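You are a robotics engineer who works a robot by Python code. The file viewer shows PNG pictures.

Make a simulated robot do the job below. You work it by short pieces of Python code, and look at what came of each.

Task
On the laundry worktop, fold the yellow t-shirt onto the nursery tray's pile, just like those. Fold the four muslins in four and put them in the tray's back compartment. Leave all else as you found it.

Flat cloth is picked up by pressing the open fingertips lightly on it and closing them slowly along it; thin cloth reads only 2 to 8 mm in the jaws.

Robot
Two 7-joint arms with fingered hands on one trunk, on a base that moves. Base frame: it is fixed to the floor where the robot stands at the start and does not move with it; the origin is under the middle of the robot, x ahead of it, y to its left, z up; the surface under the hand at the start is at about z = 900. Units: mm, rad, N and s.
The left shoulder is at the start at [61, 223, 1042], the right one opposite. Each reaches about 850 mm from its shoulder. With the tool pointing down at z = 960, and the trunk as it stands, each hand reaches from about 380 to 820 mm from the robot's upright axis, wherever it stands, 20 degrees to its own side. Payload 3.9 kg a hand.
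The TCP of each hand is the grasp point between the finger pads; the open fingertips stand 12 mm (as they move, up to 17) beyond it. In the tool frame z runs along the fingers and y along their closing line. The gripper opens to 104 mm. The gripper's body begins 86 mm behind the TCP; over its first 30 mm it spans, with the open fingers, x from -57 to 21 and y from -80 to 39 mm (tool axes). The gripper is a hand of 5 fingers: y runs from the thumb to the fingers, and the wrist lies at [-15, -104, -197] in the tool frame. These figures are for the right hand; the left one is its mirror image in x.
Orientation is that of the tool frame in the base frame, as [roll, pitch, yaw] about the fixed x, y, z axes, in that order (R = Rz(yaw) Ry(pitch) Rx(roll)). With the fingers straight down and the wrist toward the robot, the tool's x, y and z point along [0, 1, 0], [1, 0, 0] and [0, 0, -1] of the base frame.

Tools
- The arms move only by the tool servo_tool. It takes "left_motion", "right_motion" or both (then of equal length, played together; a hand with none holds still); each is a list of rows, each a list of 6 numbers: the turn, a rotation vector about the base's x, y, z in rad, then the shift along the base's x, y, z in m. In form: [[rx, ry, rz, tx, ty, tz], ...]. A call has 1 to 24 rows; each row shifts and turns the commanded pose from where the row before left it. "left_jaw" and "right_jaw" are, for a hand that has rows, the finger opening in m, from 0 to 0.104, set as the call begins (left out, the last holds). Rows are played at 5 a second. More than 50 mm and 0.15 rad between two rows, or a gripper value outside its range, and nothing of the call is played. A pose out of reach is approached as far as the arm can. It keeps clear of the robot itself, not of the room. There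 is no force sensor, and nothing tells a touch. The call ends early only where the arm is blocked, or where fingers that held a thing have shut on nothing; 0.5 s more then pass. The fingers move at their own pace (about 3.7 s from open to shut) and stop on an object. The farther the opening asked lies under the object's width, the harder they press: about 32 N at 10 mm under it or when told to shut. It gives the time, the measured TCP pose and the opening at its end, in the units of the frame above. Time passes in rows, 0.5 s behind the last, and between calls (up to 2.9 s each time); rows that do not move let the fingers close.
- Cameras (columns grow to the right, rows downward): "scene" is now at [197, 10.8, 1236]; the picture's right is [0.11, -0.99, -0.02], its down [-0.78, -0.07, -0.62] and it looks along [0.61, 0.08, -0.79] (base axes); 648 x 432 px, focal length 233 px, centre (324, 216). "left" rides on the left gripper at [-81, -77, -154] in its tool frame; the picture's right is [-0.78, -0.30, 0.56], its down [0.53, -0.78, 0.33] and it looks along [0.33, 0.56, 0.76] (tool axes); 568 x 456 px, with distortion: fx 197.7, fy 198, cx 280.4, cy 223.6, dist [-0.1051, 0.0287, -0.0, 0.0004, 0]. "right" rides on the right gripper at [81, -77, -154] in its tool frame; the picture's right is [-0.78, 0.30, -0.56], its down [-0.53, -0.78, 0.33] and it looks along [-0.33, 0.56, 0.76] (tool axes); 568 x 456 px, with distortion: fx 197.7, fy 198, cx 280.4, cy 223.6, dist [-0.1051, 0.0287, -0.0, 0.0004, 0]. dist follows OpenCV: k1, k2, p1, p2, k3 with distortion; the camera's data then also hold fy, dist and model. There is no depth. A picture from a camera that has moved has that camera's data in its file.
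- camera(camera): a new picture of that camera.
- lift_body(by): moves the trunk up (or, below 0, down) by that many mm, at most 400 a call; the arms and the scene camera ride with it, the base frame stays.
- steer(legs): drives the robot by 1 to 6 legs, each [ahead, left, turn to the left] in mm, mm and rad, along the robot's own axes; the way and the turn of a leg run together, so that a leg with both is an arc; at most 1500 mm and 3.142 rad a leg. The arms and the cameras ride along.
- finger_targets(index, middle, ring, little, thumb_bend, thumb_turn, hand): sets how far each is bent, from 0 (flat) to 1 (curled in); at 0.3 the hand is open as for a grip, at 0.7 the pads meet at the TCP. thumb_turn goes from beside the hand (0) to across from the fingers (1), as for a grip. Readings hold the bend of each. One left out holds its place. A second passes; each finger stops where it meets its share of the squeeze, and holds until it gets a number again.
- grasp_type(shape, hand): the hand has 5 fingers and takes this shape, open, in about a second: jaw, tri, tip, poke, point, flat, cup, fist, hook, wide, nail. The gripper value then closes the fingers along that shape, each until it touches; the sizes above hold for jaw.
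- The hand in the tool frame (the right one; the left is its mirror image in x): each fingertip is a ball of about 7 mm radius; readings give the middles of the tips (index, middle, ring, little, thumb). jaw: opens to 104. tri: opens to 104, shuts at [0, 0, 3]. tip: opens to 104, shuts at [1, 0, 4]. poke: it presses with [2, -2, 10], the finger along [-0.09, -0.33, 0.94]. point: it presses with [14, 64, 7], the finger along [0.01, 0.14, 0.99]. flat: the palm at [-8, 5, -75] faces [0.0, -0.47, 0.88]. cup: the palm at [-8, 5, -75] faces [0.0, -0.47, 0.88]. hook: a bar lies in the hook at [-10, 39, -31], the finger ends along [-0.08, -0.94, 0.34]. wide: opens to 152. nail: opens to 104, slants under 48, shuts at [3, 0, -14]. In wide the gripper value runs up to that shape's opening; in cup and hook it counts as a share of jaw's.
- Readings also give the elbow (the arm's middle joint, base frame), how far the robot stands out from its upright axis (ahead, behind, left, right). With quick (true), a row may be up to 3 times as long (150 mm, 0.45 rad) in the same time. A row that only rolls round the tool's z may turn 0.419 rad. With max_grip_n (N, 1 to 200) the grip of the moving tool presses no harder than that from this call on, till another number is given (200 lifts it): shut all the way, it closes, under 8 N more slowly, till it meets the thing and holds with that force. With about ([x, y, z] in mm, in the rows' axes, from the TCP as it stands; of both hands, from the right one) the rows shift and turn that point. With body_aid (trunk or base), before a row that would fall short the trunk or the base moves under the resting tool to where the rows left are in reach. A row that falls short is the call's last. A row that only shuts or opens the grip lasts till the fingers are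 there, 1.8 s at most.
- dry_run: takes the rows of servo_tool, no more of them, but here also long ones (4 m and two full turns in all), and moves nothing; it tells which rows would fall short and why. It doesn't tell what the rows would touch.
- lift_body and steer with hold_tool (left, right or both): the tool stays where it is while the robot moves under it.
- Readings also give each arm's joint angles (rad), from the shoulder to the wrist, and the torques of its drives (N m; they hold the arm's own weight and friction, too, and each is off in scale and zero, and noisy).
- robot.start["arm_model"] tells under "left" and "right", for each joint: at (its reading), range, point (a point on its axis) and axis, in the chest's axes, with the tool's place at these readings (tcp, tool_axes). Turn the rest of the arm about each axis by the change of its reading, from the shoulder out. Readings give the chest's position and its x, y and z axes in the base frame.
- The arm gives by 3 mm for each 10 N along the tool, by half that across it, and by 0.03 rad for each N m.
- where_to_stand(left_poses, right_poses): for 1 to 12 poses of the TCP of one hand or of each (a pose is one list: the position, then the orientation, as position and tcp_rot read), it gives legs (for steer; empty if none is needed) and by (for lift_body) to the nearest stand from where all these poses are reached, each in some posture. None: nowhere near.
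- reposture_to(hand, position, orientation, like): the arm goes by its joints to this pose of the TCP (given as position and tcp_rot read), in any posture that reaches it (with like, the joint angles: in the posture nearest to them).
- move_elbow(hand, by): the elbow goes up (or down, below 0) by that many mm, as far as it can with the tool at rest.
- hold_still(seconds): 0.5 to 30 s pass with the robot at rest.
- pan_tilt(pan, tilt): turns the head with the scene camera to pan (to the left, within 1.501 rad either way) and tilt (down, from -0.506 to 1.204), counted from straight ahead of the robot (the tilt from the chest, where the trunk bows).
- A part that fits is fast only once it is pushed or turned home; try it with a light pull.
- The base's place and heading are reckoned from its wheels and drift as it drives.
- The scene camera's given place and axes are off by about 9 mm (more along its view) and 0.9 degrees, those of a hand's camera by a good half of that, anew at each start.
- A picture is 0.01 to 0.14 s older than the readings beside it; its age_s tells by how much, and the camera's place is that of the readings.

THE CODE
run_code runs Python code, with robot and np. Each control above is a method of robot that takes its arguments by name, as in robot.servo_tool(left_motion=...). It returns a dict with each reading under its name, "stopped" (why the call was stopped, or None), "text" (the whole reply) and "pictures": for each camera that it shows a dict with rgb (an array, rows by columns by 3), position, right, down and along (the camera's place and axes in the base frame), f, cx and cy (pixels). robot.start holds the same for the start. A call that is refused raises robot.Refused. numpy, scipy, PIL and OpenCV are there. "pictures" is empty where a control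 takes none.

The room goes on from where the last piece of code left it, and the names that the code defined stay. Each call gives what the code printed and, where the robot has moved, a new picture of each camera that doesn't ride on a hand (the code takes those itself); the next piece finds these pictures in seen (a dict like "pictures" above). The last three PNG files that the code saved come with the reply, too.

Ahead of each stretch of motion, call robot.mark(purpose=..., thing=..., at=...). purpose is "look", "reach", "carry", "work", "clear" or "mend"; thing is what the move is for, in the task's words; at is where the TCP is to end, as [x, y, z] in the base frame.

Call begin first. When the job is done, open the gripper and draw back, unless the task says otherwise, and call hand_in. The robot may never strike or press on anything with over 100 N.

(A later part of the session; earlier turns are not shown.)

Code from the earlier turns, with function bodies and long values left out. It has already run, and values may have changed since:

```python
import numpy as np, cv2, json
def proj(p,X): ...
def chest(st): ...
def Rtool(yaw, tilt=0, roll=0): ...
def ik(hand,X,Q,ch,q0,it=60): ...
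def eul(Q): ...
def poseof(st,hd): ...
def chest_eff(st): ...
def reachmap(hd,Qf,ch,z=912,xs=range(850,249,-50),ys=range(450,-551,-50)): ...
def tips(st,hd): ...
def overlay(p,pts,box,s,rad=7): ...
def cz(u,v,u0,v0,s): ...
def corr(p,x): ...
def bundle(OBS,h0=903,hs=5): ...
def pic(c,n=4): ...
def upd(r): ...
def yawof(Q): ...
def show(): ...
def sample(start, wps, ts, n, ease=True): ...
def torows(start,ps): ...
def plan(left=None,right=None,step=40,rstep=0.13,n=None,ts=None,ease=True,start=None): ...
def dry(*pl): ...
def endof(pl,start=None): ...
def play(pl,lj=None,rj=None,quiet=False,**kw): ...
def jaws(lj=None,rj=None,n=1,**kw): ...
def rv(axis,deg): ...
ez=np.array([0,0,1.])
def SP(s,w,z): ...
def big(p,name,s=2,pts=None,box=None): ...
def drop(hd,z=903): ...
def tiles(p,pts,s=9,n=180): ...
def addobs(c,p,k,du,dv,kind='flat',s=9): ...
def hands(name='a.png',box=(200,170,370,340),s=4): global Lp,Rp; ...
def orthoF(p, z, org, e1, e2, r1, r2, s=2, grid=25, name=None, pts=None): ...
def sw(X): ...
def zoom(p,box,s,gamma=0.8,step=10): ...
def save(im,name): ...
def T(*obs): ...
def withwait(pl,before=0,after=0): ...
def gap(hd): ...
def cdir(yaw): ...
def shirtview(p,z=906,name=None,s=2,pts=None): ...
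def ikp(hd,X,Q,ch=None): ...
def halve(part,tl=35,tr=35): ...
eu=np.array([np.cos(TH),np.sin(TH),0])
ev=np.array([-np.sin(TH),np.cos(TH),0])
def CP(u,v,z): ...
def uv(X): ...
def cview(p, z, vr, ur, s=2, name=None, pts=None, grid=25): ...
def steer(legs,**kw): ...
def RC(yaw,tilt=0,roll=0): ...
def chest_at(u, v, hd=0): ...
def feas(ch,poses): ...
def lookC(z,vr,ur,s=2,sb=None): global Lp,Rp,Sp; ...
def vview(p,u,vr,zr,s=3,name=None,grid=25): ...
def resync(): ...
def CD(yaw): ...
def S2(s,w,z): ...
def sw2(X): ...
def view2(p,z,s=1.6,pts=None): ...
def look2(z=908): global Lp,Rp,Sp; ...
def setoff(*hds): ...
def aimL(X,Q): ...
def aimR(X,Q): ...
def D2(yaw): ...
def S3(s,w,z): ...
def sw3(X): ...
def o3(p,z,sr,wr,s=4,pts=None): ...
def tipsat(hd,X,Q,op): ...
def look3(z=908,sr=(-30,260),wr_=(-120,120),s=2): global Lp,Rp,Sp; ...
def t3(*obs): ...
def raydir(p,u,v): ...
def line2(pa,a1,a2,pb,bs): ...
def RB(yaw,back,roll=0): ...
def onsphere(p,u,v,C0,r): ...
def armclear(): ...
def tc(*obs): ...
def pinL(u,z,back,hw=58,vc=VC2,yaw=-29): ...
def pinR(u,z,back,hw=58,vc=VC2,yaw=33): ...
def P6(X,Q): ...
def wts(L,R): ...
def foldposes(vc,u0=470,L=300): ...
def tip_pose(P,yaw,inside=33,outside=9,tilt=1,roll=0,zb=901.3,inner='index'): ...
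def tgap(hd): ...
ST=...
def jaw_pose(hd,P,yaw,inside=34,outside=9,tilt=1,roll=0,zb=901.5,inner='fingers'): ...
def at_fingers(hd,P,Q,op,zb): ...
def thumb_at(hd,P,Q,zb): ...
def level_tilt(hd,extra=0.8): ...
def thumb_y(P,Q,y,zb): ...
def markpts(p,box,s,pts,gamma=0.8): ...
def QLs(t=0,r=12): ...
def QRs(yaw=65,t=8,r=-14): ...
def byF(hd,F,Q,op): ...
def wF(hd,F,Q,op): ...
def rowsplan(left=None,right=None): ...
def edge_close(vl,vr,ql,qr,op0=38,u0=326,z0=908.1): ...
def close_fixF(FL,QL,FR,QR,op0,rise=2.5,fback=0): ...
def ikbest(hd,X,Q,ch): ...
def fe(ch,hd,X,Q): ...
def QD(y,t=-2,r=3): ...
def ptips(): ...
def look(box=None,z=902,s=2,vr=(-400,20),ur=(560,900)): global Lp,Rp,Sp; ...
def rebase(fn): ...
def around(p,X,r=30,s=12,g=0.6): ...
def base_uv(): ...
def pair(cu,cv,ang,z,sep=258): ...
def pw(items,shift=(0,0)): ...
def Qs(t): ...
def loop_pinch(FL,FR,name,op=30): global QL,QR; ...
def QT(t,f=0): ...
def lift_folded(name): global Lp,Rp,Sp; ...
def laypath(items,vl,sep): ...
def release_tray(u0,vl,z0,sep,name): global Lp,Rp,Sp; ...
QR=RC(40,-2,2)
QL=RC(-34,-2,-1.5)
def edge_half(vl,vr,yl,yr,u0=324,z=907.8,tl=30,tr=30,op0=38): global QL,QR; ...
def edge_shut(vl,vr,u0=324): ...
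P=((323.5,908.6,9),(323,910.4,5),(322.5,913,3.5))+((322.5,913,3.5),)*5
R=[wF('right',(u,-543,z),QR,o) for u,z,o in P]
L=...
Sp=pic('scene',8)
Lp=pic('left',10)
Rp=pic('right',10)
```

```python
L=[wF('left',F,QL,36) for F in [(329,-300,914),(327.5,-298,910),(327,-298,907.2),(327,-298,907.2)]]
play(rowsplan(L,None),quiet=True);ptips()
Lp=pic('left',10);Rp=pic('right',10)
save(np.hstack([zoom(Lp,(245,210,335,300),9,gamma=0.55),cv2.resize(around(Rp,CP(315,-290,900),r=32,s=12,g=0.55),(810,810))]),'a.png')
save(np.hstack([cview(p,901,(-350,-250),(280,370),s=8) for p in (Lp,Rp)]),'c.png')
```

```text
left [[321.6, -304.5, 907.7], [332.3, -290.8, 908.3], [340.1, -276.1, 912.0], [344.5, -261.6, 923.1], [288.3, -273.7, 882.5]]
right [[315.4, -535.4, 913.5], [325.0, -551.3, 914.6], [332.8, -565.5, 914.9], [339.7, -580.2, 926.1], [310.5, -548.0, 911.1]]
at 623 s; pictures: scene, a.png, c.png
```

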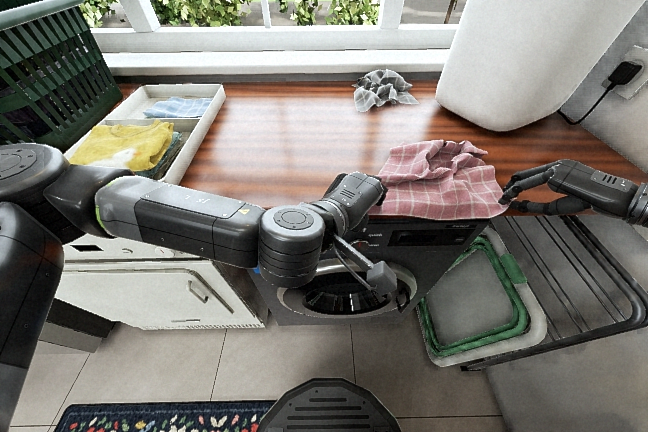

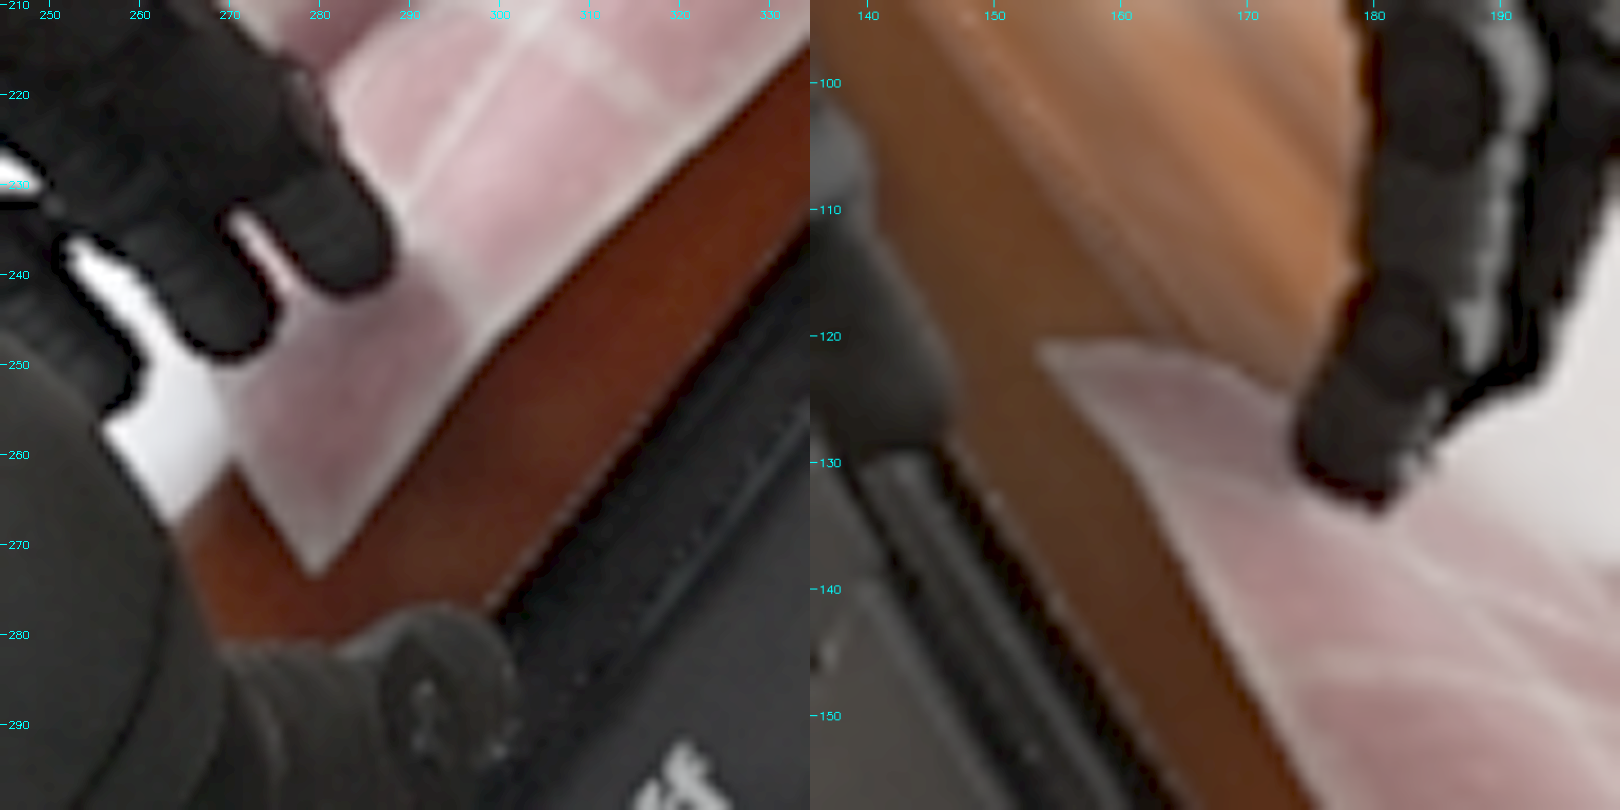

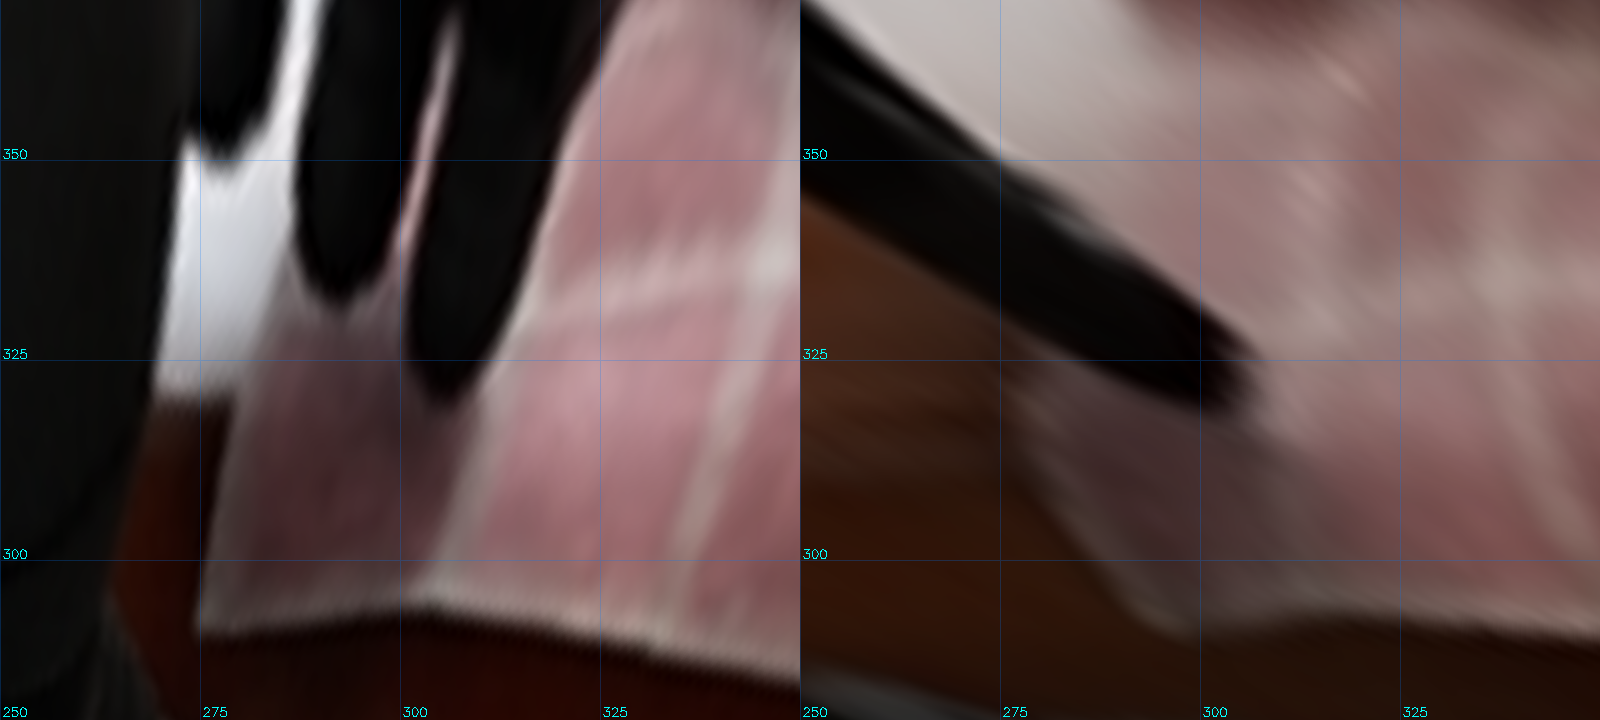

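```python
print(tc((Lp,279.5,273.5),(Rp,153.5,121)))
QL=RC(-36,36)
p1=rowsplan([wF('left',(329,-298,907.2),RC(-36,33),36),wF('left',(331,-298,907.2),QL,36)],None)
if dry(p1):
    play(p1,quiet=True);ptips()
    L=[wF('left',(u,-297,907.3),QL,o) for u,o in [(331,33),(331,27.4),(330,21.8),(328,17),(327,16)]]
    play(withwait(rowsplan(L,None),after=1),lj=16);ptips()
    Lp=pic('left',10);Rp=pic('right',10)
    save(np.hstack([zoom(Lp,(245,210,335,300),9,gamma=0.55),cv2.resize(around(Rp,CP(315,-290,900),r=32,s=12,g=0.55),(810,810))]),'a.png')
```

```text
([301.0, -275.0, 894.0], array([0.4, 0.4]))
DRY 2 rows: every row is in reach
left [[325.2, -304.5, 907.6], [334.5, -291.4, 907.4], [343.4, -275.9, 911.8], [346.9, -260.7, 922.4], [294.3, -275.2, 878.0]]
right [[315.5, -535.3, 913.5], [325.2, -551.2, 914.6], [332.9, -565.4, 914.9], [339.8, -580.1, 926.1], [310.7, -547.9, 911.1]]
left pos [ 382.6 -189.2  903.4] err [-3.8  5.7  3.7] rot err [ 0.  -0.6  0.1] yaw -20 w 12.4 tipz [900.  902.  901.5 911.9 891. ] q [ 1.71  0.44 -1.7   2.24  0.15 -1.17  1.55]
right pos [ 455.2 -435.7  912.5] err [-3.9  4.   1.6] rot err [ 0.5 -1.  -0.3] yaw 57 w 4.8 tipz [906.4 907.5 907.8 919.  904. ] q [ 2.3   1.73 -2.11  2.03  2.17 -0.55 -0.75]
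clock 625.5 stopped None
left [[317.8, -300.1, 907.0], [329.5, -288.2, 909.0], [334.6, -271.1, 908.5], [339.5, -255.9, 918.9], [309.1, -288.1, 898.0]]
right [[315.3, -535.2, 913.4], [325.0, -551.1, 914.5], [332.7, -565.3, 914.8], [339.6, -580.0, 926.0], [310.5, -547.9, 911.0]]
at 626 s; pictures: scene, a.png
```

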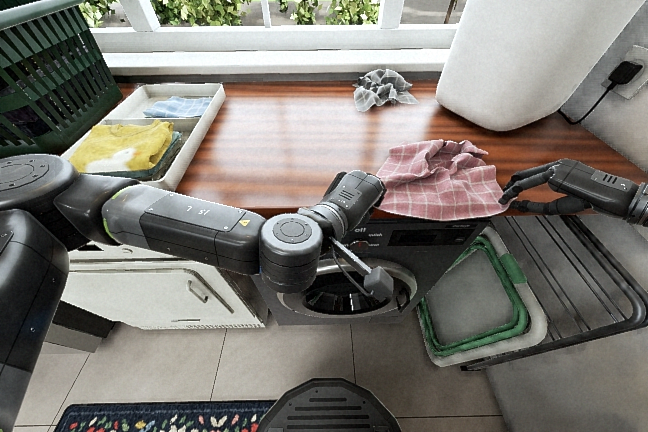

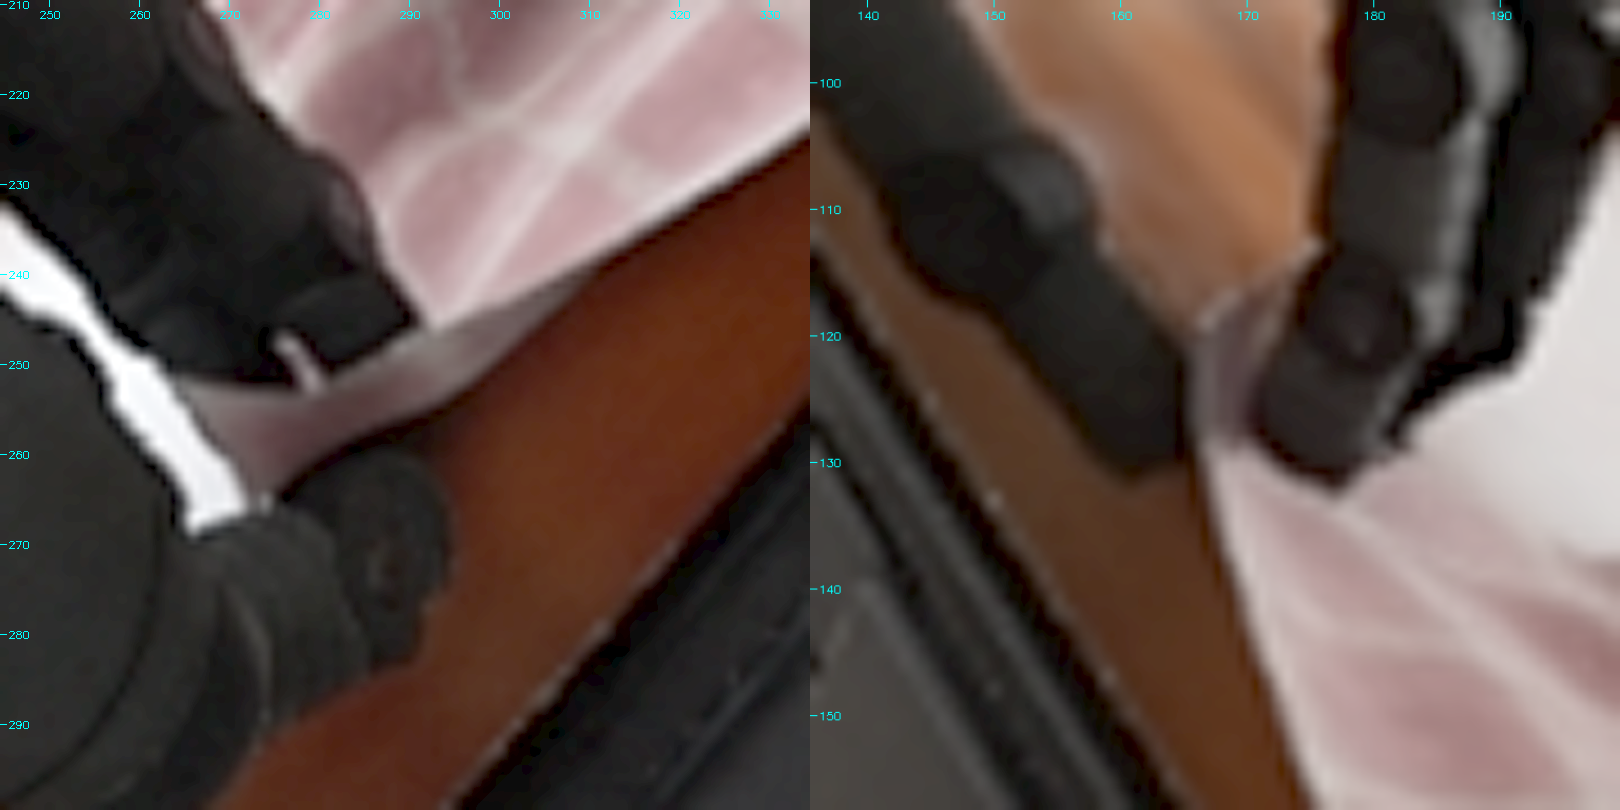

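```python
L=[wF('left',(u,-297,z),QL,o) for u,z,o in ((326,908.8,11),(325,911,6.5),(324,914,3.5))]
play(withwait(rowsplan(L,None),after=2),lj=0,max_grip_n=14,quiet=True);print(gap('left'),gap('right'))
XL,_=poseof(ST,'left');XR,_=poseof(ST,'right');print(uv(XL),uv(XR))
bu,bv=base_uv()
pl=plan(left=[aimL(XL+2*eu+10*ez,RC(-36,34)),aimL(XL+15*eu+45*ez,RC(-36,28))],right=[aimR(XR+2*eu+10*ez,RC(40,29)),aimR(XR+15*eu+2*ev+45*ez,RC(40,26))],n=4)
robot.mark(purpose='work',thing='pink muslin',at=CP(480,-150,1207).tolist())
play(pl,quiet=True);print(gap('left'),gap('right'));hands('a.png')
if min(gap('left').max(),gap('right').max())>7:
    up1=[(bu+530,-375,10,1075,248,-28,22,42,22),(bu+548,-290,28,1180,248,-14,20,46,20),(bu+543,bv+10,55,1218,248,6,20,48,20)]
    pl=plan(**pw(up1),step=27)
    if dry(pl):
        play(pl);print(gap('left'),gap('right'))
        Lp=pic('left');Rp=pic('right')
        save(np.hstack([zoom(Lp,(0,0,568,456),1.5,step=50),zoom(Rp,(0,0,568,456),1.5,step=50)]),'b.png')
```

```text
[8.5 7.3] [11.4  9.5]
[ 314. -293.  913.] [ 313. -547.  912.]
[7.1 5.5] [11.5  9.2]
DRY 20 rows: every row is in reach
left pos [ 309.8  -38.4 1217.8] err [-3.   5.3  1.7] rot err [ 0.3 -0.7 -0.3] yaw 22 w 0.0 tipz [1207.8 1206.6 1210.9 1224.4 1205.9] q [ 2.6   0.51 -1.4   1.86  1.44 -1.78  1.38]
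right pos [ 545.  -117.3 1217.7] err [-3.1  3.8  0.7] rot err [ 0.8 -0.9  0. ] yaw 65 w 5.2 tipz [1211.  1210.4 1212.2 1224.  1209.6] q [ 2.43  0.4  -1.76  0.96  2.28 -1.   -0.27]
clock 636.4 stopped None
[8.  5.2] [10.8  9.2]
at 637 s; pictures: scene, a.png, b.png
```

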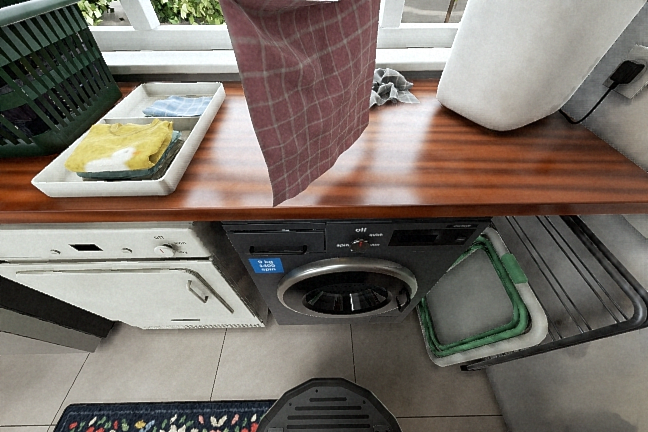

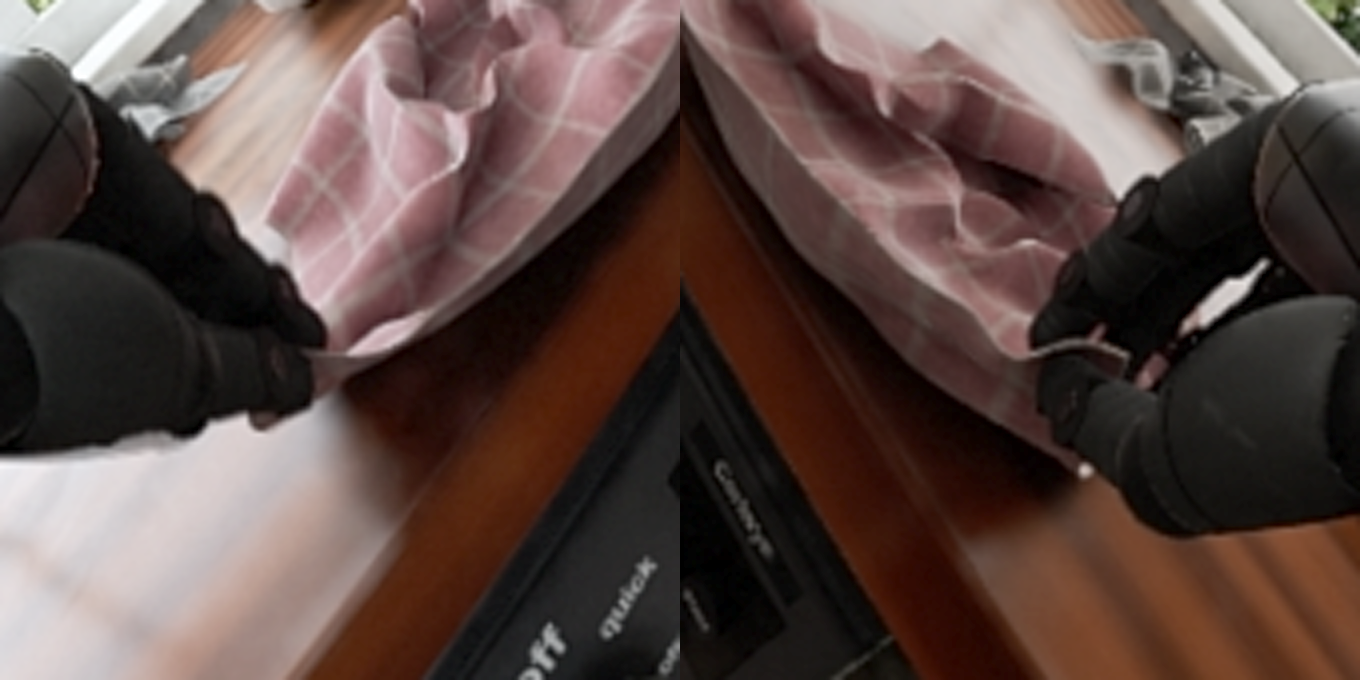

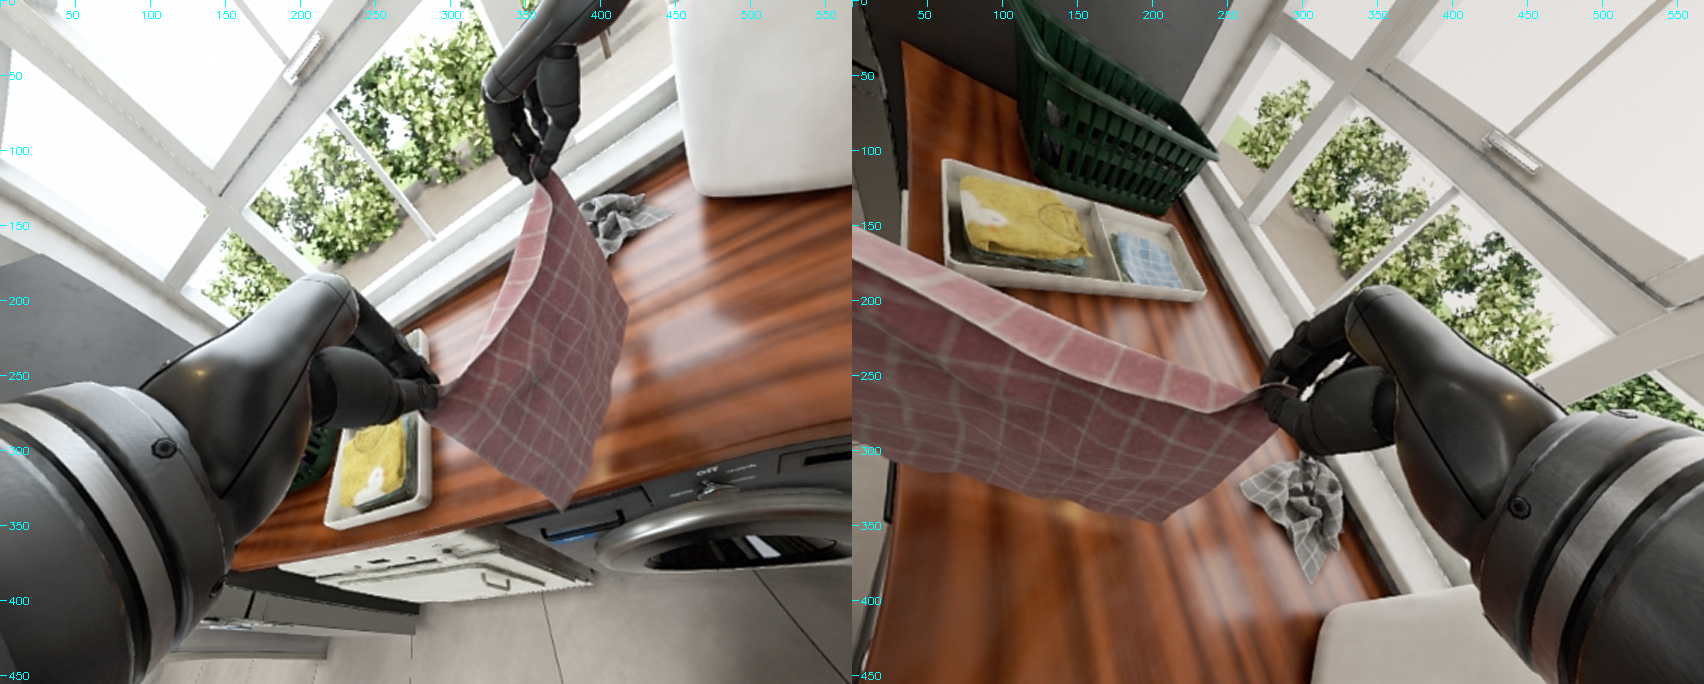

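```python
def step_and_turn(sep):
    global Sp,Lp,Rp
    bu,bv=base_uv()
    steer([[-52-bu,-145-bv,0.292-ST['robot x, y, heading'][2]]]);setoff()
    bu,bv=base_uv();print(bu,bv,gap('left'),gap('right'))
    pl=plan(**pw([(487,bv-2,72,1214,sep,16,20,48,20),(487,bv-10,90,1210,sep,26,20,48,20)]),step=20)
    if dry(pl):
        play(withwait(pl,after=2));setoff();print(gap('left'),gap('right'),uv(poseof(ST,'left')[0]),uv(poseof(ST,'right')[0]))
        Sp=pic('scene');Lp=pic('left');Rp=pic('right')
        save(np.hstack([zoom(Lp,(0,0,568,456),1.5,step=50),zoom(Rp,(0,0,568,456),1.5,step=50)]),'b.png')
step_and_turn(254)
```

```text
base [ -90.2   -241.4      0.288] -> [  -8.1 -153.4    0.3] None
left pos [ 389.5   51.  1219. ] err [-3.   1.9  2.9] rot err [ 0.5 -1.  -0.7] yaw 22 w 0.0 tipz [1209.1 1207.9 1212.2 1225.7 1207.1] q [ 2.65  0.52 -1.37  1.89  1.48 -1.82  1.4 ]
right pos [ 624.8  -27.2 1219.6] err [-3.9 -1.8  2.6] rot err [ 0.7 -0.8 -0.4] yaw 65 w 5.2 tipz [1213.  1212.3 1214.1 1225.8 1211.5] q [ 2.49  0.45 -1.77  1.06  2.27 -0.99 -0.2 ]
clock 639.2 stopped None
OFF {'left': array([ 3. , -1.9, -2.9]), 'right': array([ 3.9,  1.8, -2.6])}
-51.3343937300141 -144.78242303667903 [8.  5.2] [11.7  9.2]
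DRY 6 rows: every row is in reach
left pos [ 391.4  -44.5 1208.1] err [-0.7  3.6  1. ] rot err [ 1.  -0.6 -0.7] yaw 42 w 0.0 tipz [1198.1 1196.6 1201.4 1214.9 1196.2] q [ 2.78  0.09 -1.5   1.63  1.6  -2.01  1.78]
right pos [ 634.2   26.9 1209.7] err [-2.4 -0.9  2.3] rot err [ 0.7 -0.8 -0.3] yaw 64 w 5.2 tipz [1203.1 1202.4 1204.2 1215.9 1201.6] q [ 2.44  0.3  -1.76  0.93  2.24 -0.95 -0.18]
clock 642.3 stopped None
OFF {'left': array([ 0.7, -3.6, -1. ]), 'right': array([ 2.4,  0.9, -2.3])}
[8.  3.9] [11.7  9.2] [ 363. -154. 1208.] [ 616. -154. 1210.]
at 643 s; pictures: scene, b.png
```

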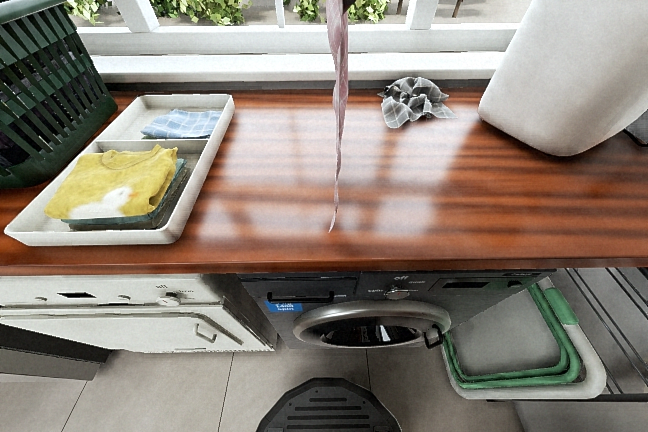

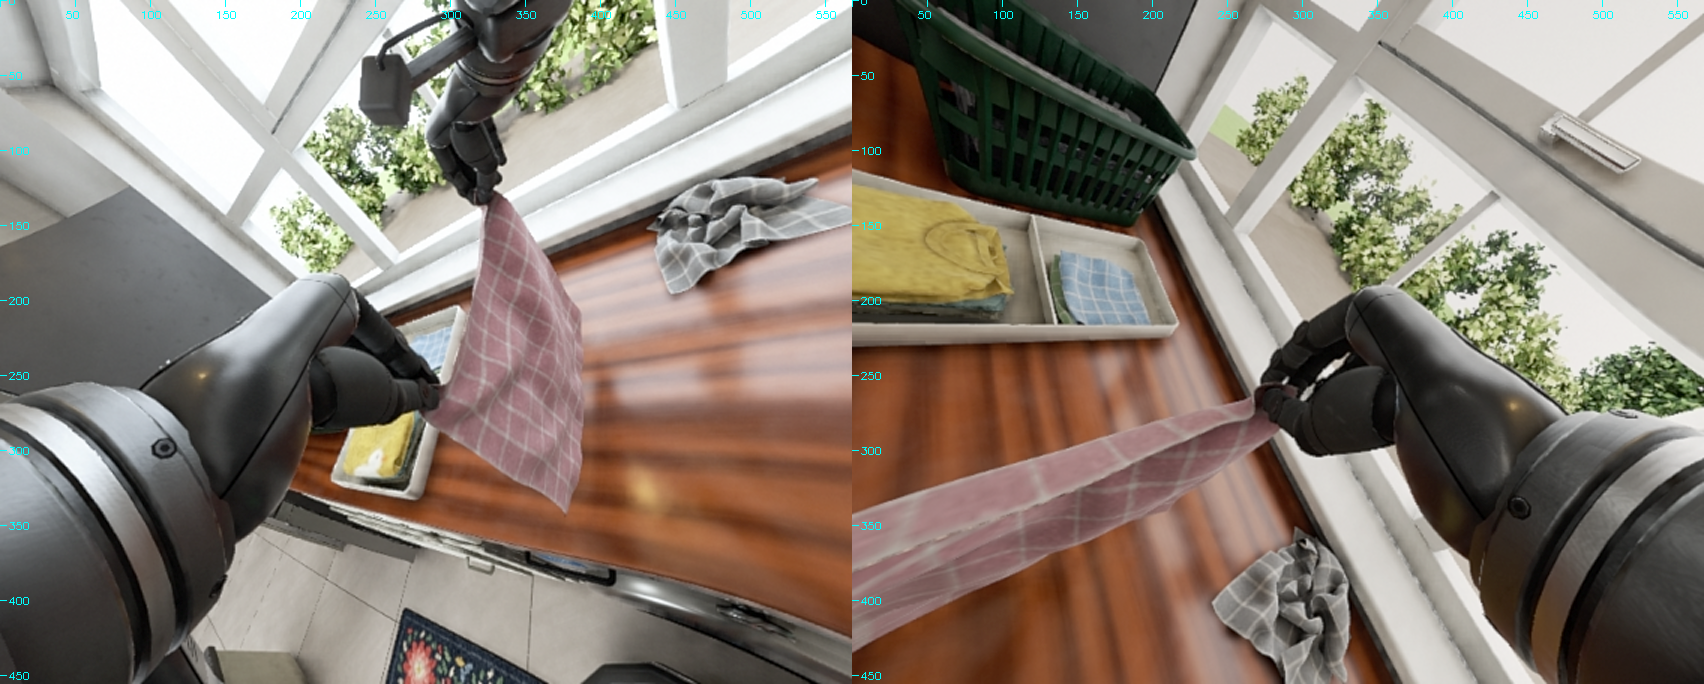

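```python
print(tc((Sp,330,233),(Lp,378,342)))
def lower_half(cu,v0,sep,name):
    global Sp,Lp,Rp
    items=[(cu,v0+30,90,1194,sep,27,19,48,19),(cu,v0+58,90,1170,sep,29,17,48,18),(cu,v0+105,90,1122,sep,32,14,48,16),(cu,v0+172,90,1052,sep,36,10,49,14)]
    pl=plan(**pw(items),step=22)
    if dry(pl):
        robot.mark(purpose='work',thing=name,at=CP(cu,v0+15,922).tolist())
        play(pl);print(gap('left'),gap('right'),uv(poseof(ST,'left')[0]),uv(poseof(ST,'right')[0]))
        Sp=pic('scene');Lp=pic('left');Rp=pic('right')
        save(np.hstack([zoom(Lp,(0,0,568,456),1.5,step=50),zoom(Rp,(0,0,568,456),1.5,step=50)]),'b.png')
        save(np.hstack([cview(p,902,(-230,70),(300,680),s=1.8) for p in (Sp,Lp,Rp)]),'c.png')
lower_half(486,-154,252,'pink muslin')
```

```text
([358.0, -146.0, 918.0], array([0.1, 0.1]))
DRY 13 rows: every row is in reach
left pos [ 339.6  119.8 1052.6] err [-1.2  3.9  1.6] rot err [ 0.9 -0.6 -0.8] yaw 52 w 0.0 tipz [1041.6 1040.7 1045.7 1059.7 1041. ] q [ 2.65  0.61 -1.71  2.26  1.64 -1.89  2.08]
right pos [ 581.3  193.  1051.6] err [-2.8  1.1  1.9] rot err [ 0.7 -0.5 -0.5] yaw 65 w 5.2 tipz [1043.9 1043.5 1045.6 1057.4 1043.8] q [ 2.21 -0.04 -1.77  0.91  1.94 -0.78  0.13]
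clock 646.3 stopped None
[8.5 4.4] [10.7  9.2] [ 360.   18. 1053.] [ 612.   20. 1052.]
at 647 s; pictures: scene, b.png, c.png
```

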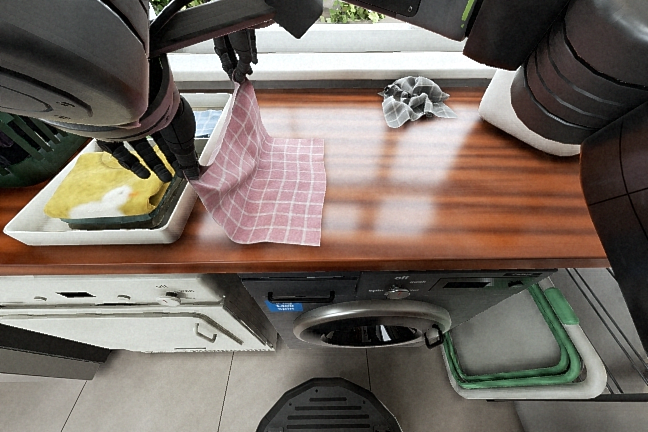

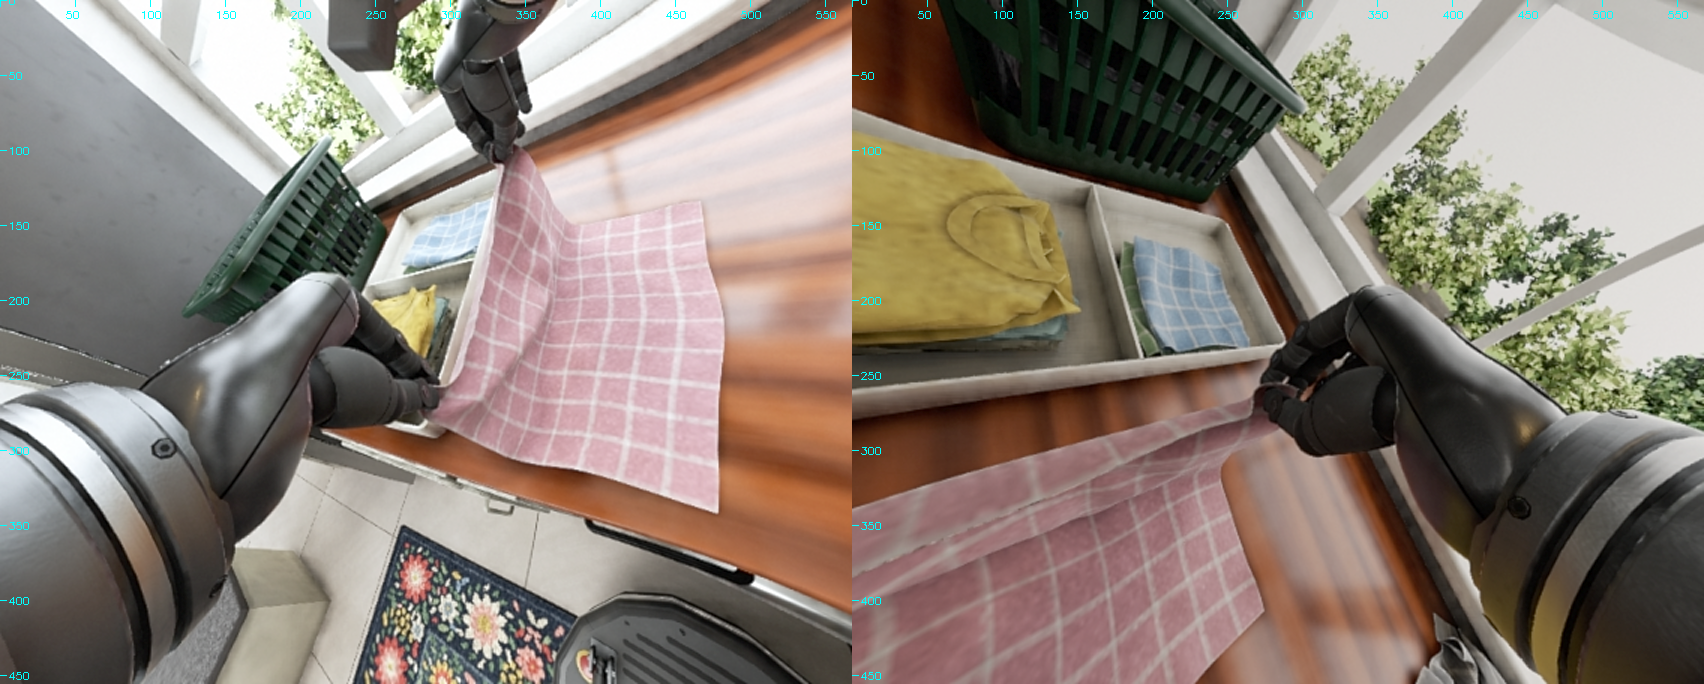

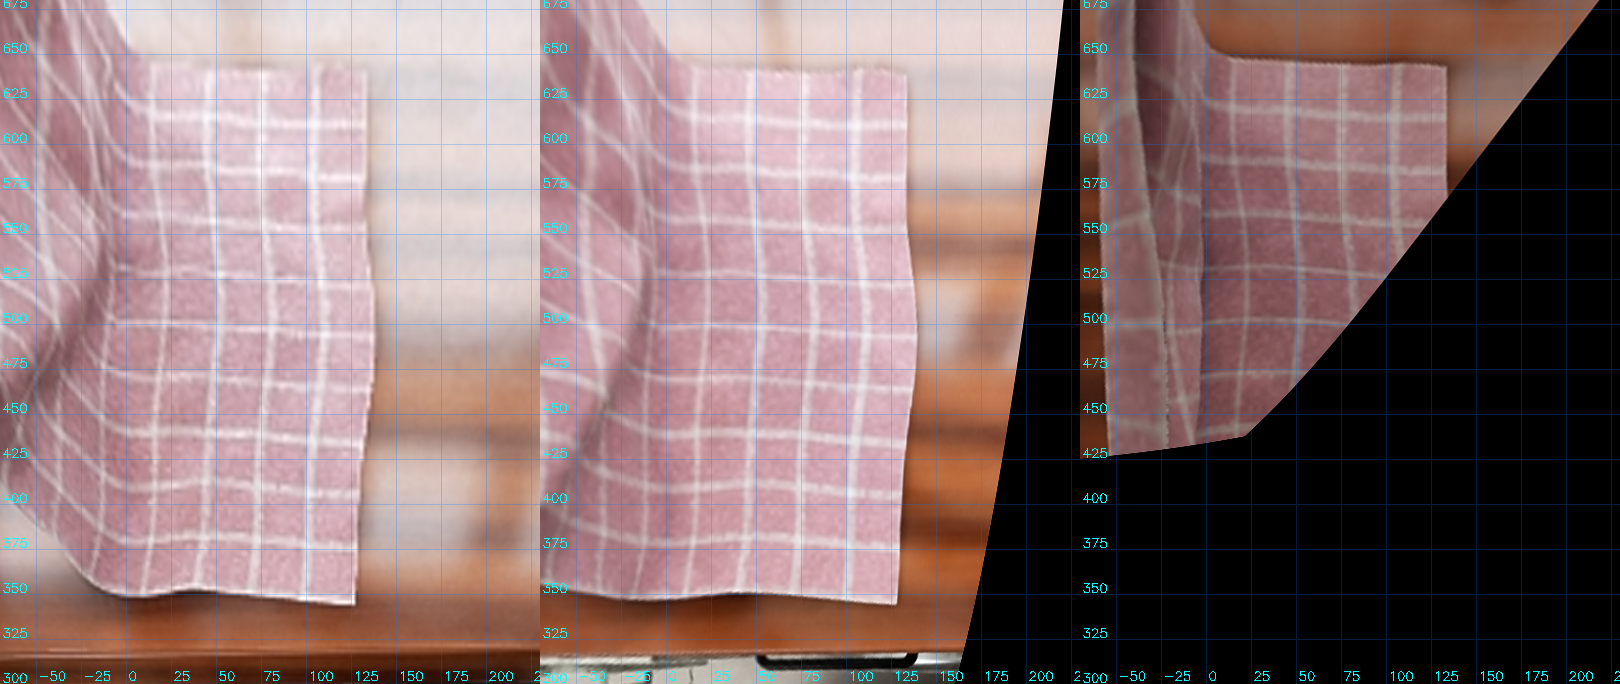

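```python
def swing_over(PL,PR):
    global Sp,Lp,Rp
    L=[aimL(CP(PL[0]-2,PL[1]+76,1018),RC(38,12)),aimL(CP(PL[0]-1,PL[1]+29,968),RC(40,15)),aimL(CP(PL[0],PL[1]+8,935),RC(42,18))]
    R=[aimR(CP(PR[0]-4,PR[1]+80,1018),RC(54,15)),aimR(CP(PR[0]-2,PR[1]+31,968),RC(60,17)),aimR(CP(PR[0],PR[1]+8,935),RC(64,18))]
    pl=plan(left=L,right=R,step=22)
    if dry(pl):
        play(pl);print(gap('left'),gap('right'),uv(poseof(ST,'left')[0]),uv(poseof(ST,'right')[0]))
        Sp=pic('scene');Lp=pic('left');Rp=pic('right')
        save(np.hstack([zoom(Lp,(140,20,460,340),2.5,step=20),zoom(Rp,(20,130,340,450),2.5,step=20)]),'b.png')
        save(np.hstack([cview(p,904,(-230,70),(300,680),s=1.8) for p in (Sp,Lp,Rp)]),'c.png')
swing_over((365,-116),(621,-121))
```

```text
DRY 10 rows: every row is in reach
left pos [3.803e+02 1.000e-01 9.350e+02] err [-1.1  3.5  1. ] rot err [ 1.  -0.6 -0.8] yaw 58 w 0.0 tipz [924.9 923.3 928.1 941.7 923.2] q [ 2.48 -0.04 -1.9   2.1   1.61 -1.84  2.65]
right pos [627.2  68.2 934.4] err [-2.7 -0.7  1.7] rot err [ 1.1 -0.3 -0.3] yaw 80 w 5.2 tipz [927.4 926.8 928.6 940.4 926.4] q [ 1.84  0.39 -1.54  1.21  1.97 -0.72 -0.44]
clock 649.7 stopped None
[9.2 5.1] [10.7  9.2] [ 365. -108.  935.] [ 621. -113.  934.]
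at 650 s; pictures: scene, b.png, c.png
```

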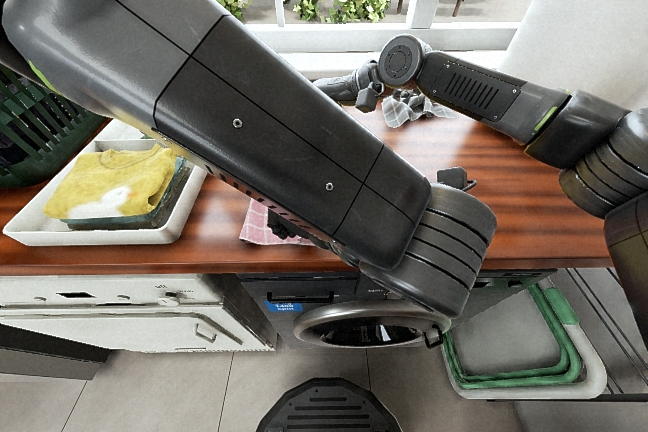

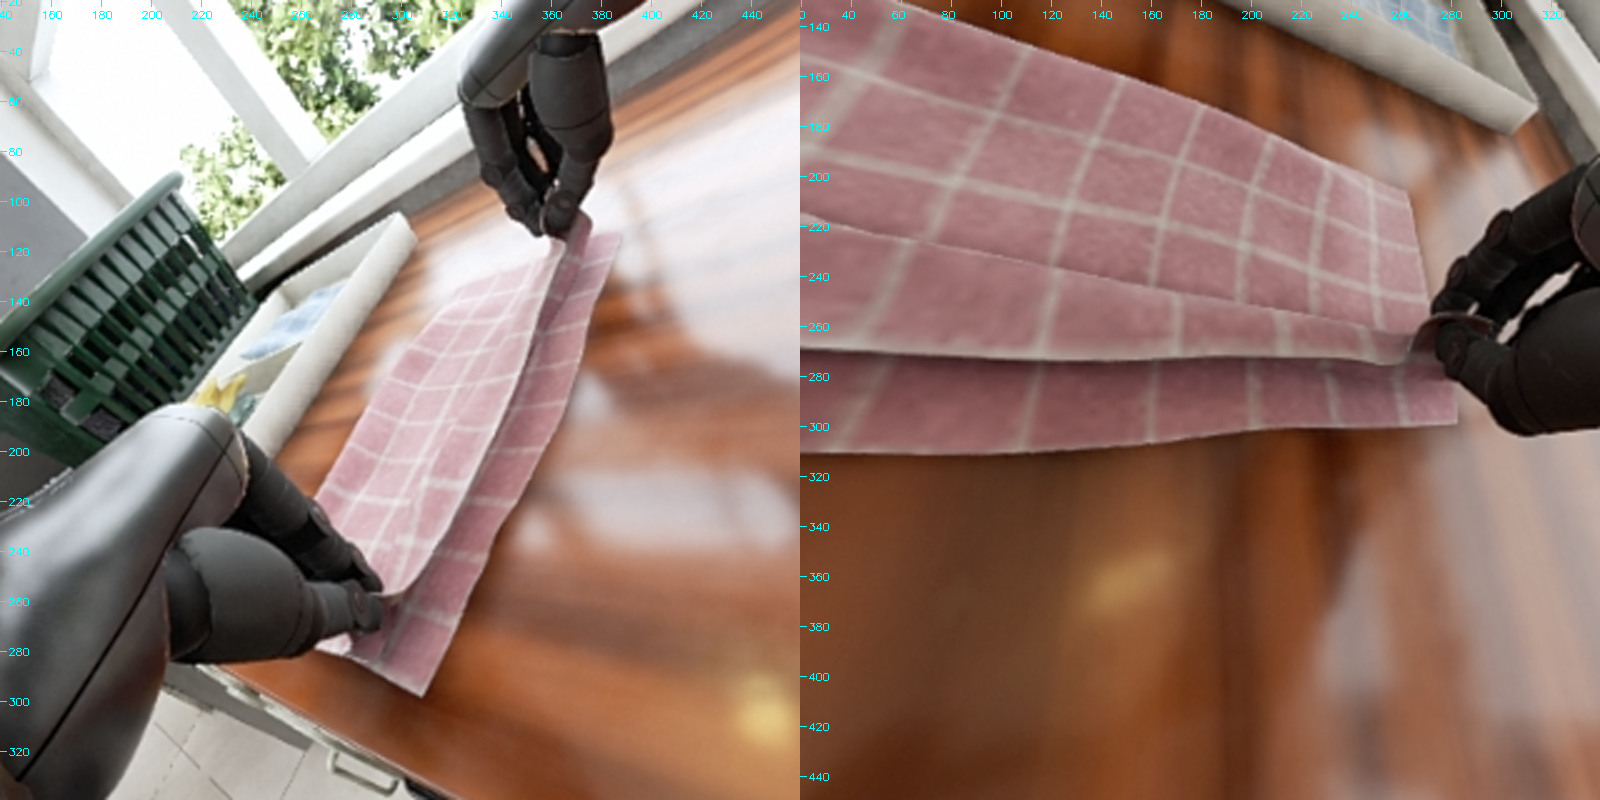

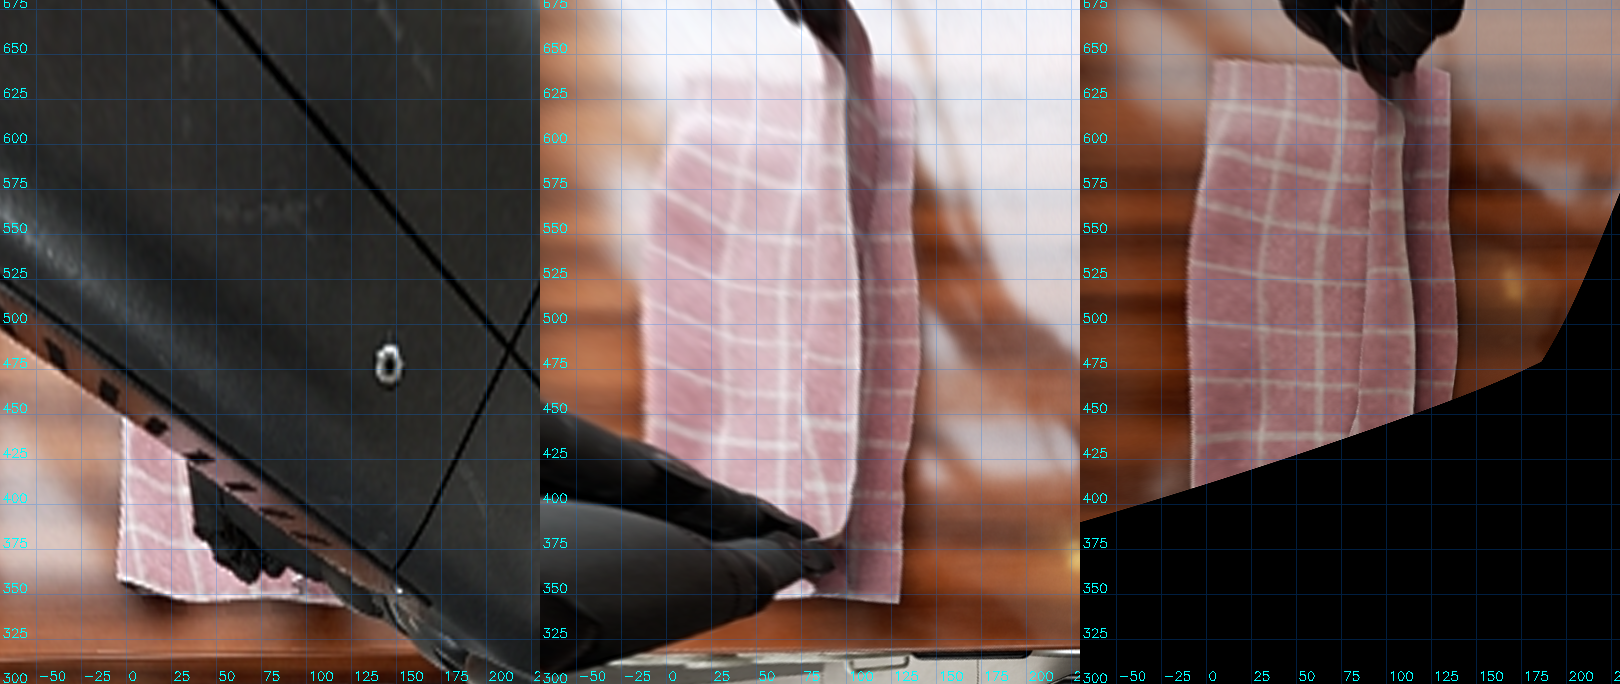

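```python
robot.mark(purpose='mend',thing='pink muslin',at=CP(493,-105,920).tolist())
L=[aimL(CP(364,-80,968),RC(41,16)),aimL(CP(363,-35,992),RC(39,13))]
R=[aimR(CP(620,-84,968),RC(61,17)),aimR(CP(619,-39,992),RC(56,15))]
pl=plan(left=L,right=R,step=20);play(pl,quiet=True)
L=[aimL(CP(364,-68,962),RC(41,16)),aimL(CP(365,-94,935),RC(42,18)),aimL(CP(365,-104,921),RC(43,20))]
R=[aimR(CP(620,-72,962),RC(60,17)),aimR(CP(621,-98,935),RC(63,18)),aimR(CP(621,-109,921),RC(64,20))]
pl=plan(left=L,right=R,step=18);play(pl);print(gap('left'),gap('right'))
Sp=pic('scene');Lp=pic('left');Rp=pic('right')
save(np.hstack([zoom(Lp,(140,20,460,340),2.5,step=20),zoom(Rp,(20,130,340,450),2.5,step=20)]),'b.png')
save(np.hstack([cview(p,906,(-230,70),(300,680),s=1.8) for p in (Sp,Lp,Rp)]),'c.png')
```

```text
left pos [379.3   4.2 921.4] err [-0.9  3.8  1.4] rot err [ 1.1 -0.5 -0.9] yaw 59 w 0.0 tipz [911.5 909.8 914.6 928.1 909.5] q [ 2.46 -0.07 -1.93  2.1   1.6  -1.85  2.7 ]
right pos [626.4  72.4 920.9] err [-2.4 -0.3  2.2] rot err [ 1.2 -0.4 -0.6] yaw 80 w 5.2 tipz [914.2 913.6 915.3 927.  912.8] q [ 1.81  0.4  -1.54  1.24  1.96 -0.65 -0.44]
clock 655.2 stopped None
[8.5 4.4] [10.7  9.2]
at 655 s; pictures: scene, b.png, c.png
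```

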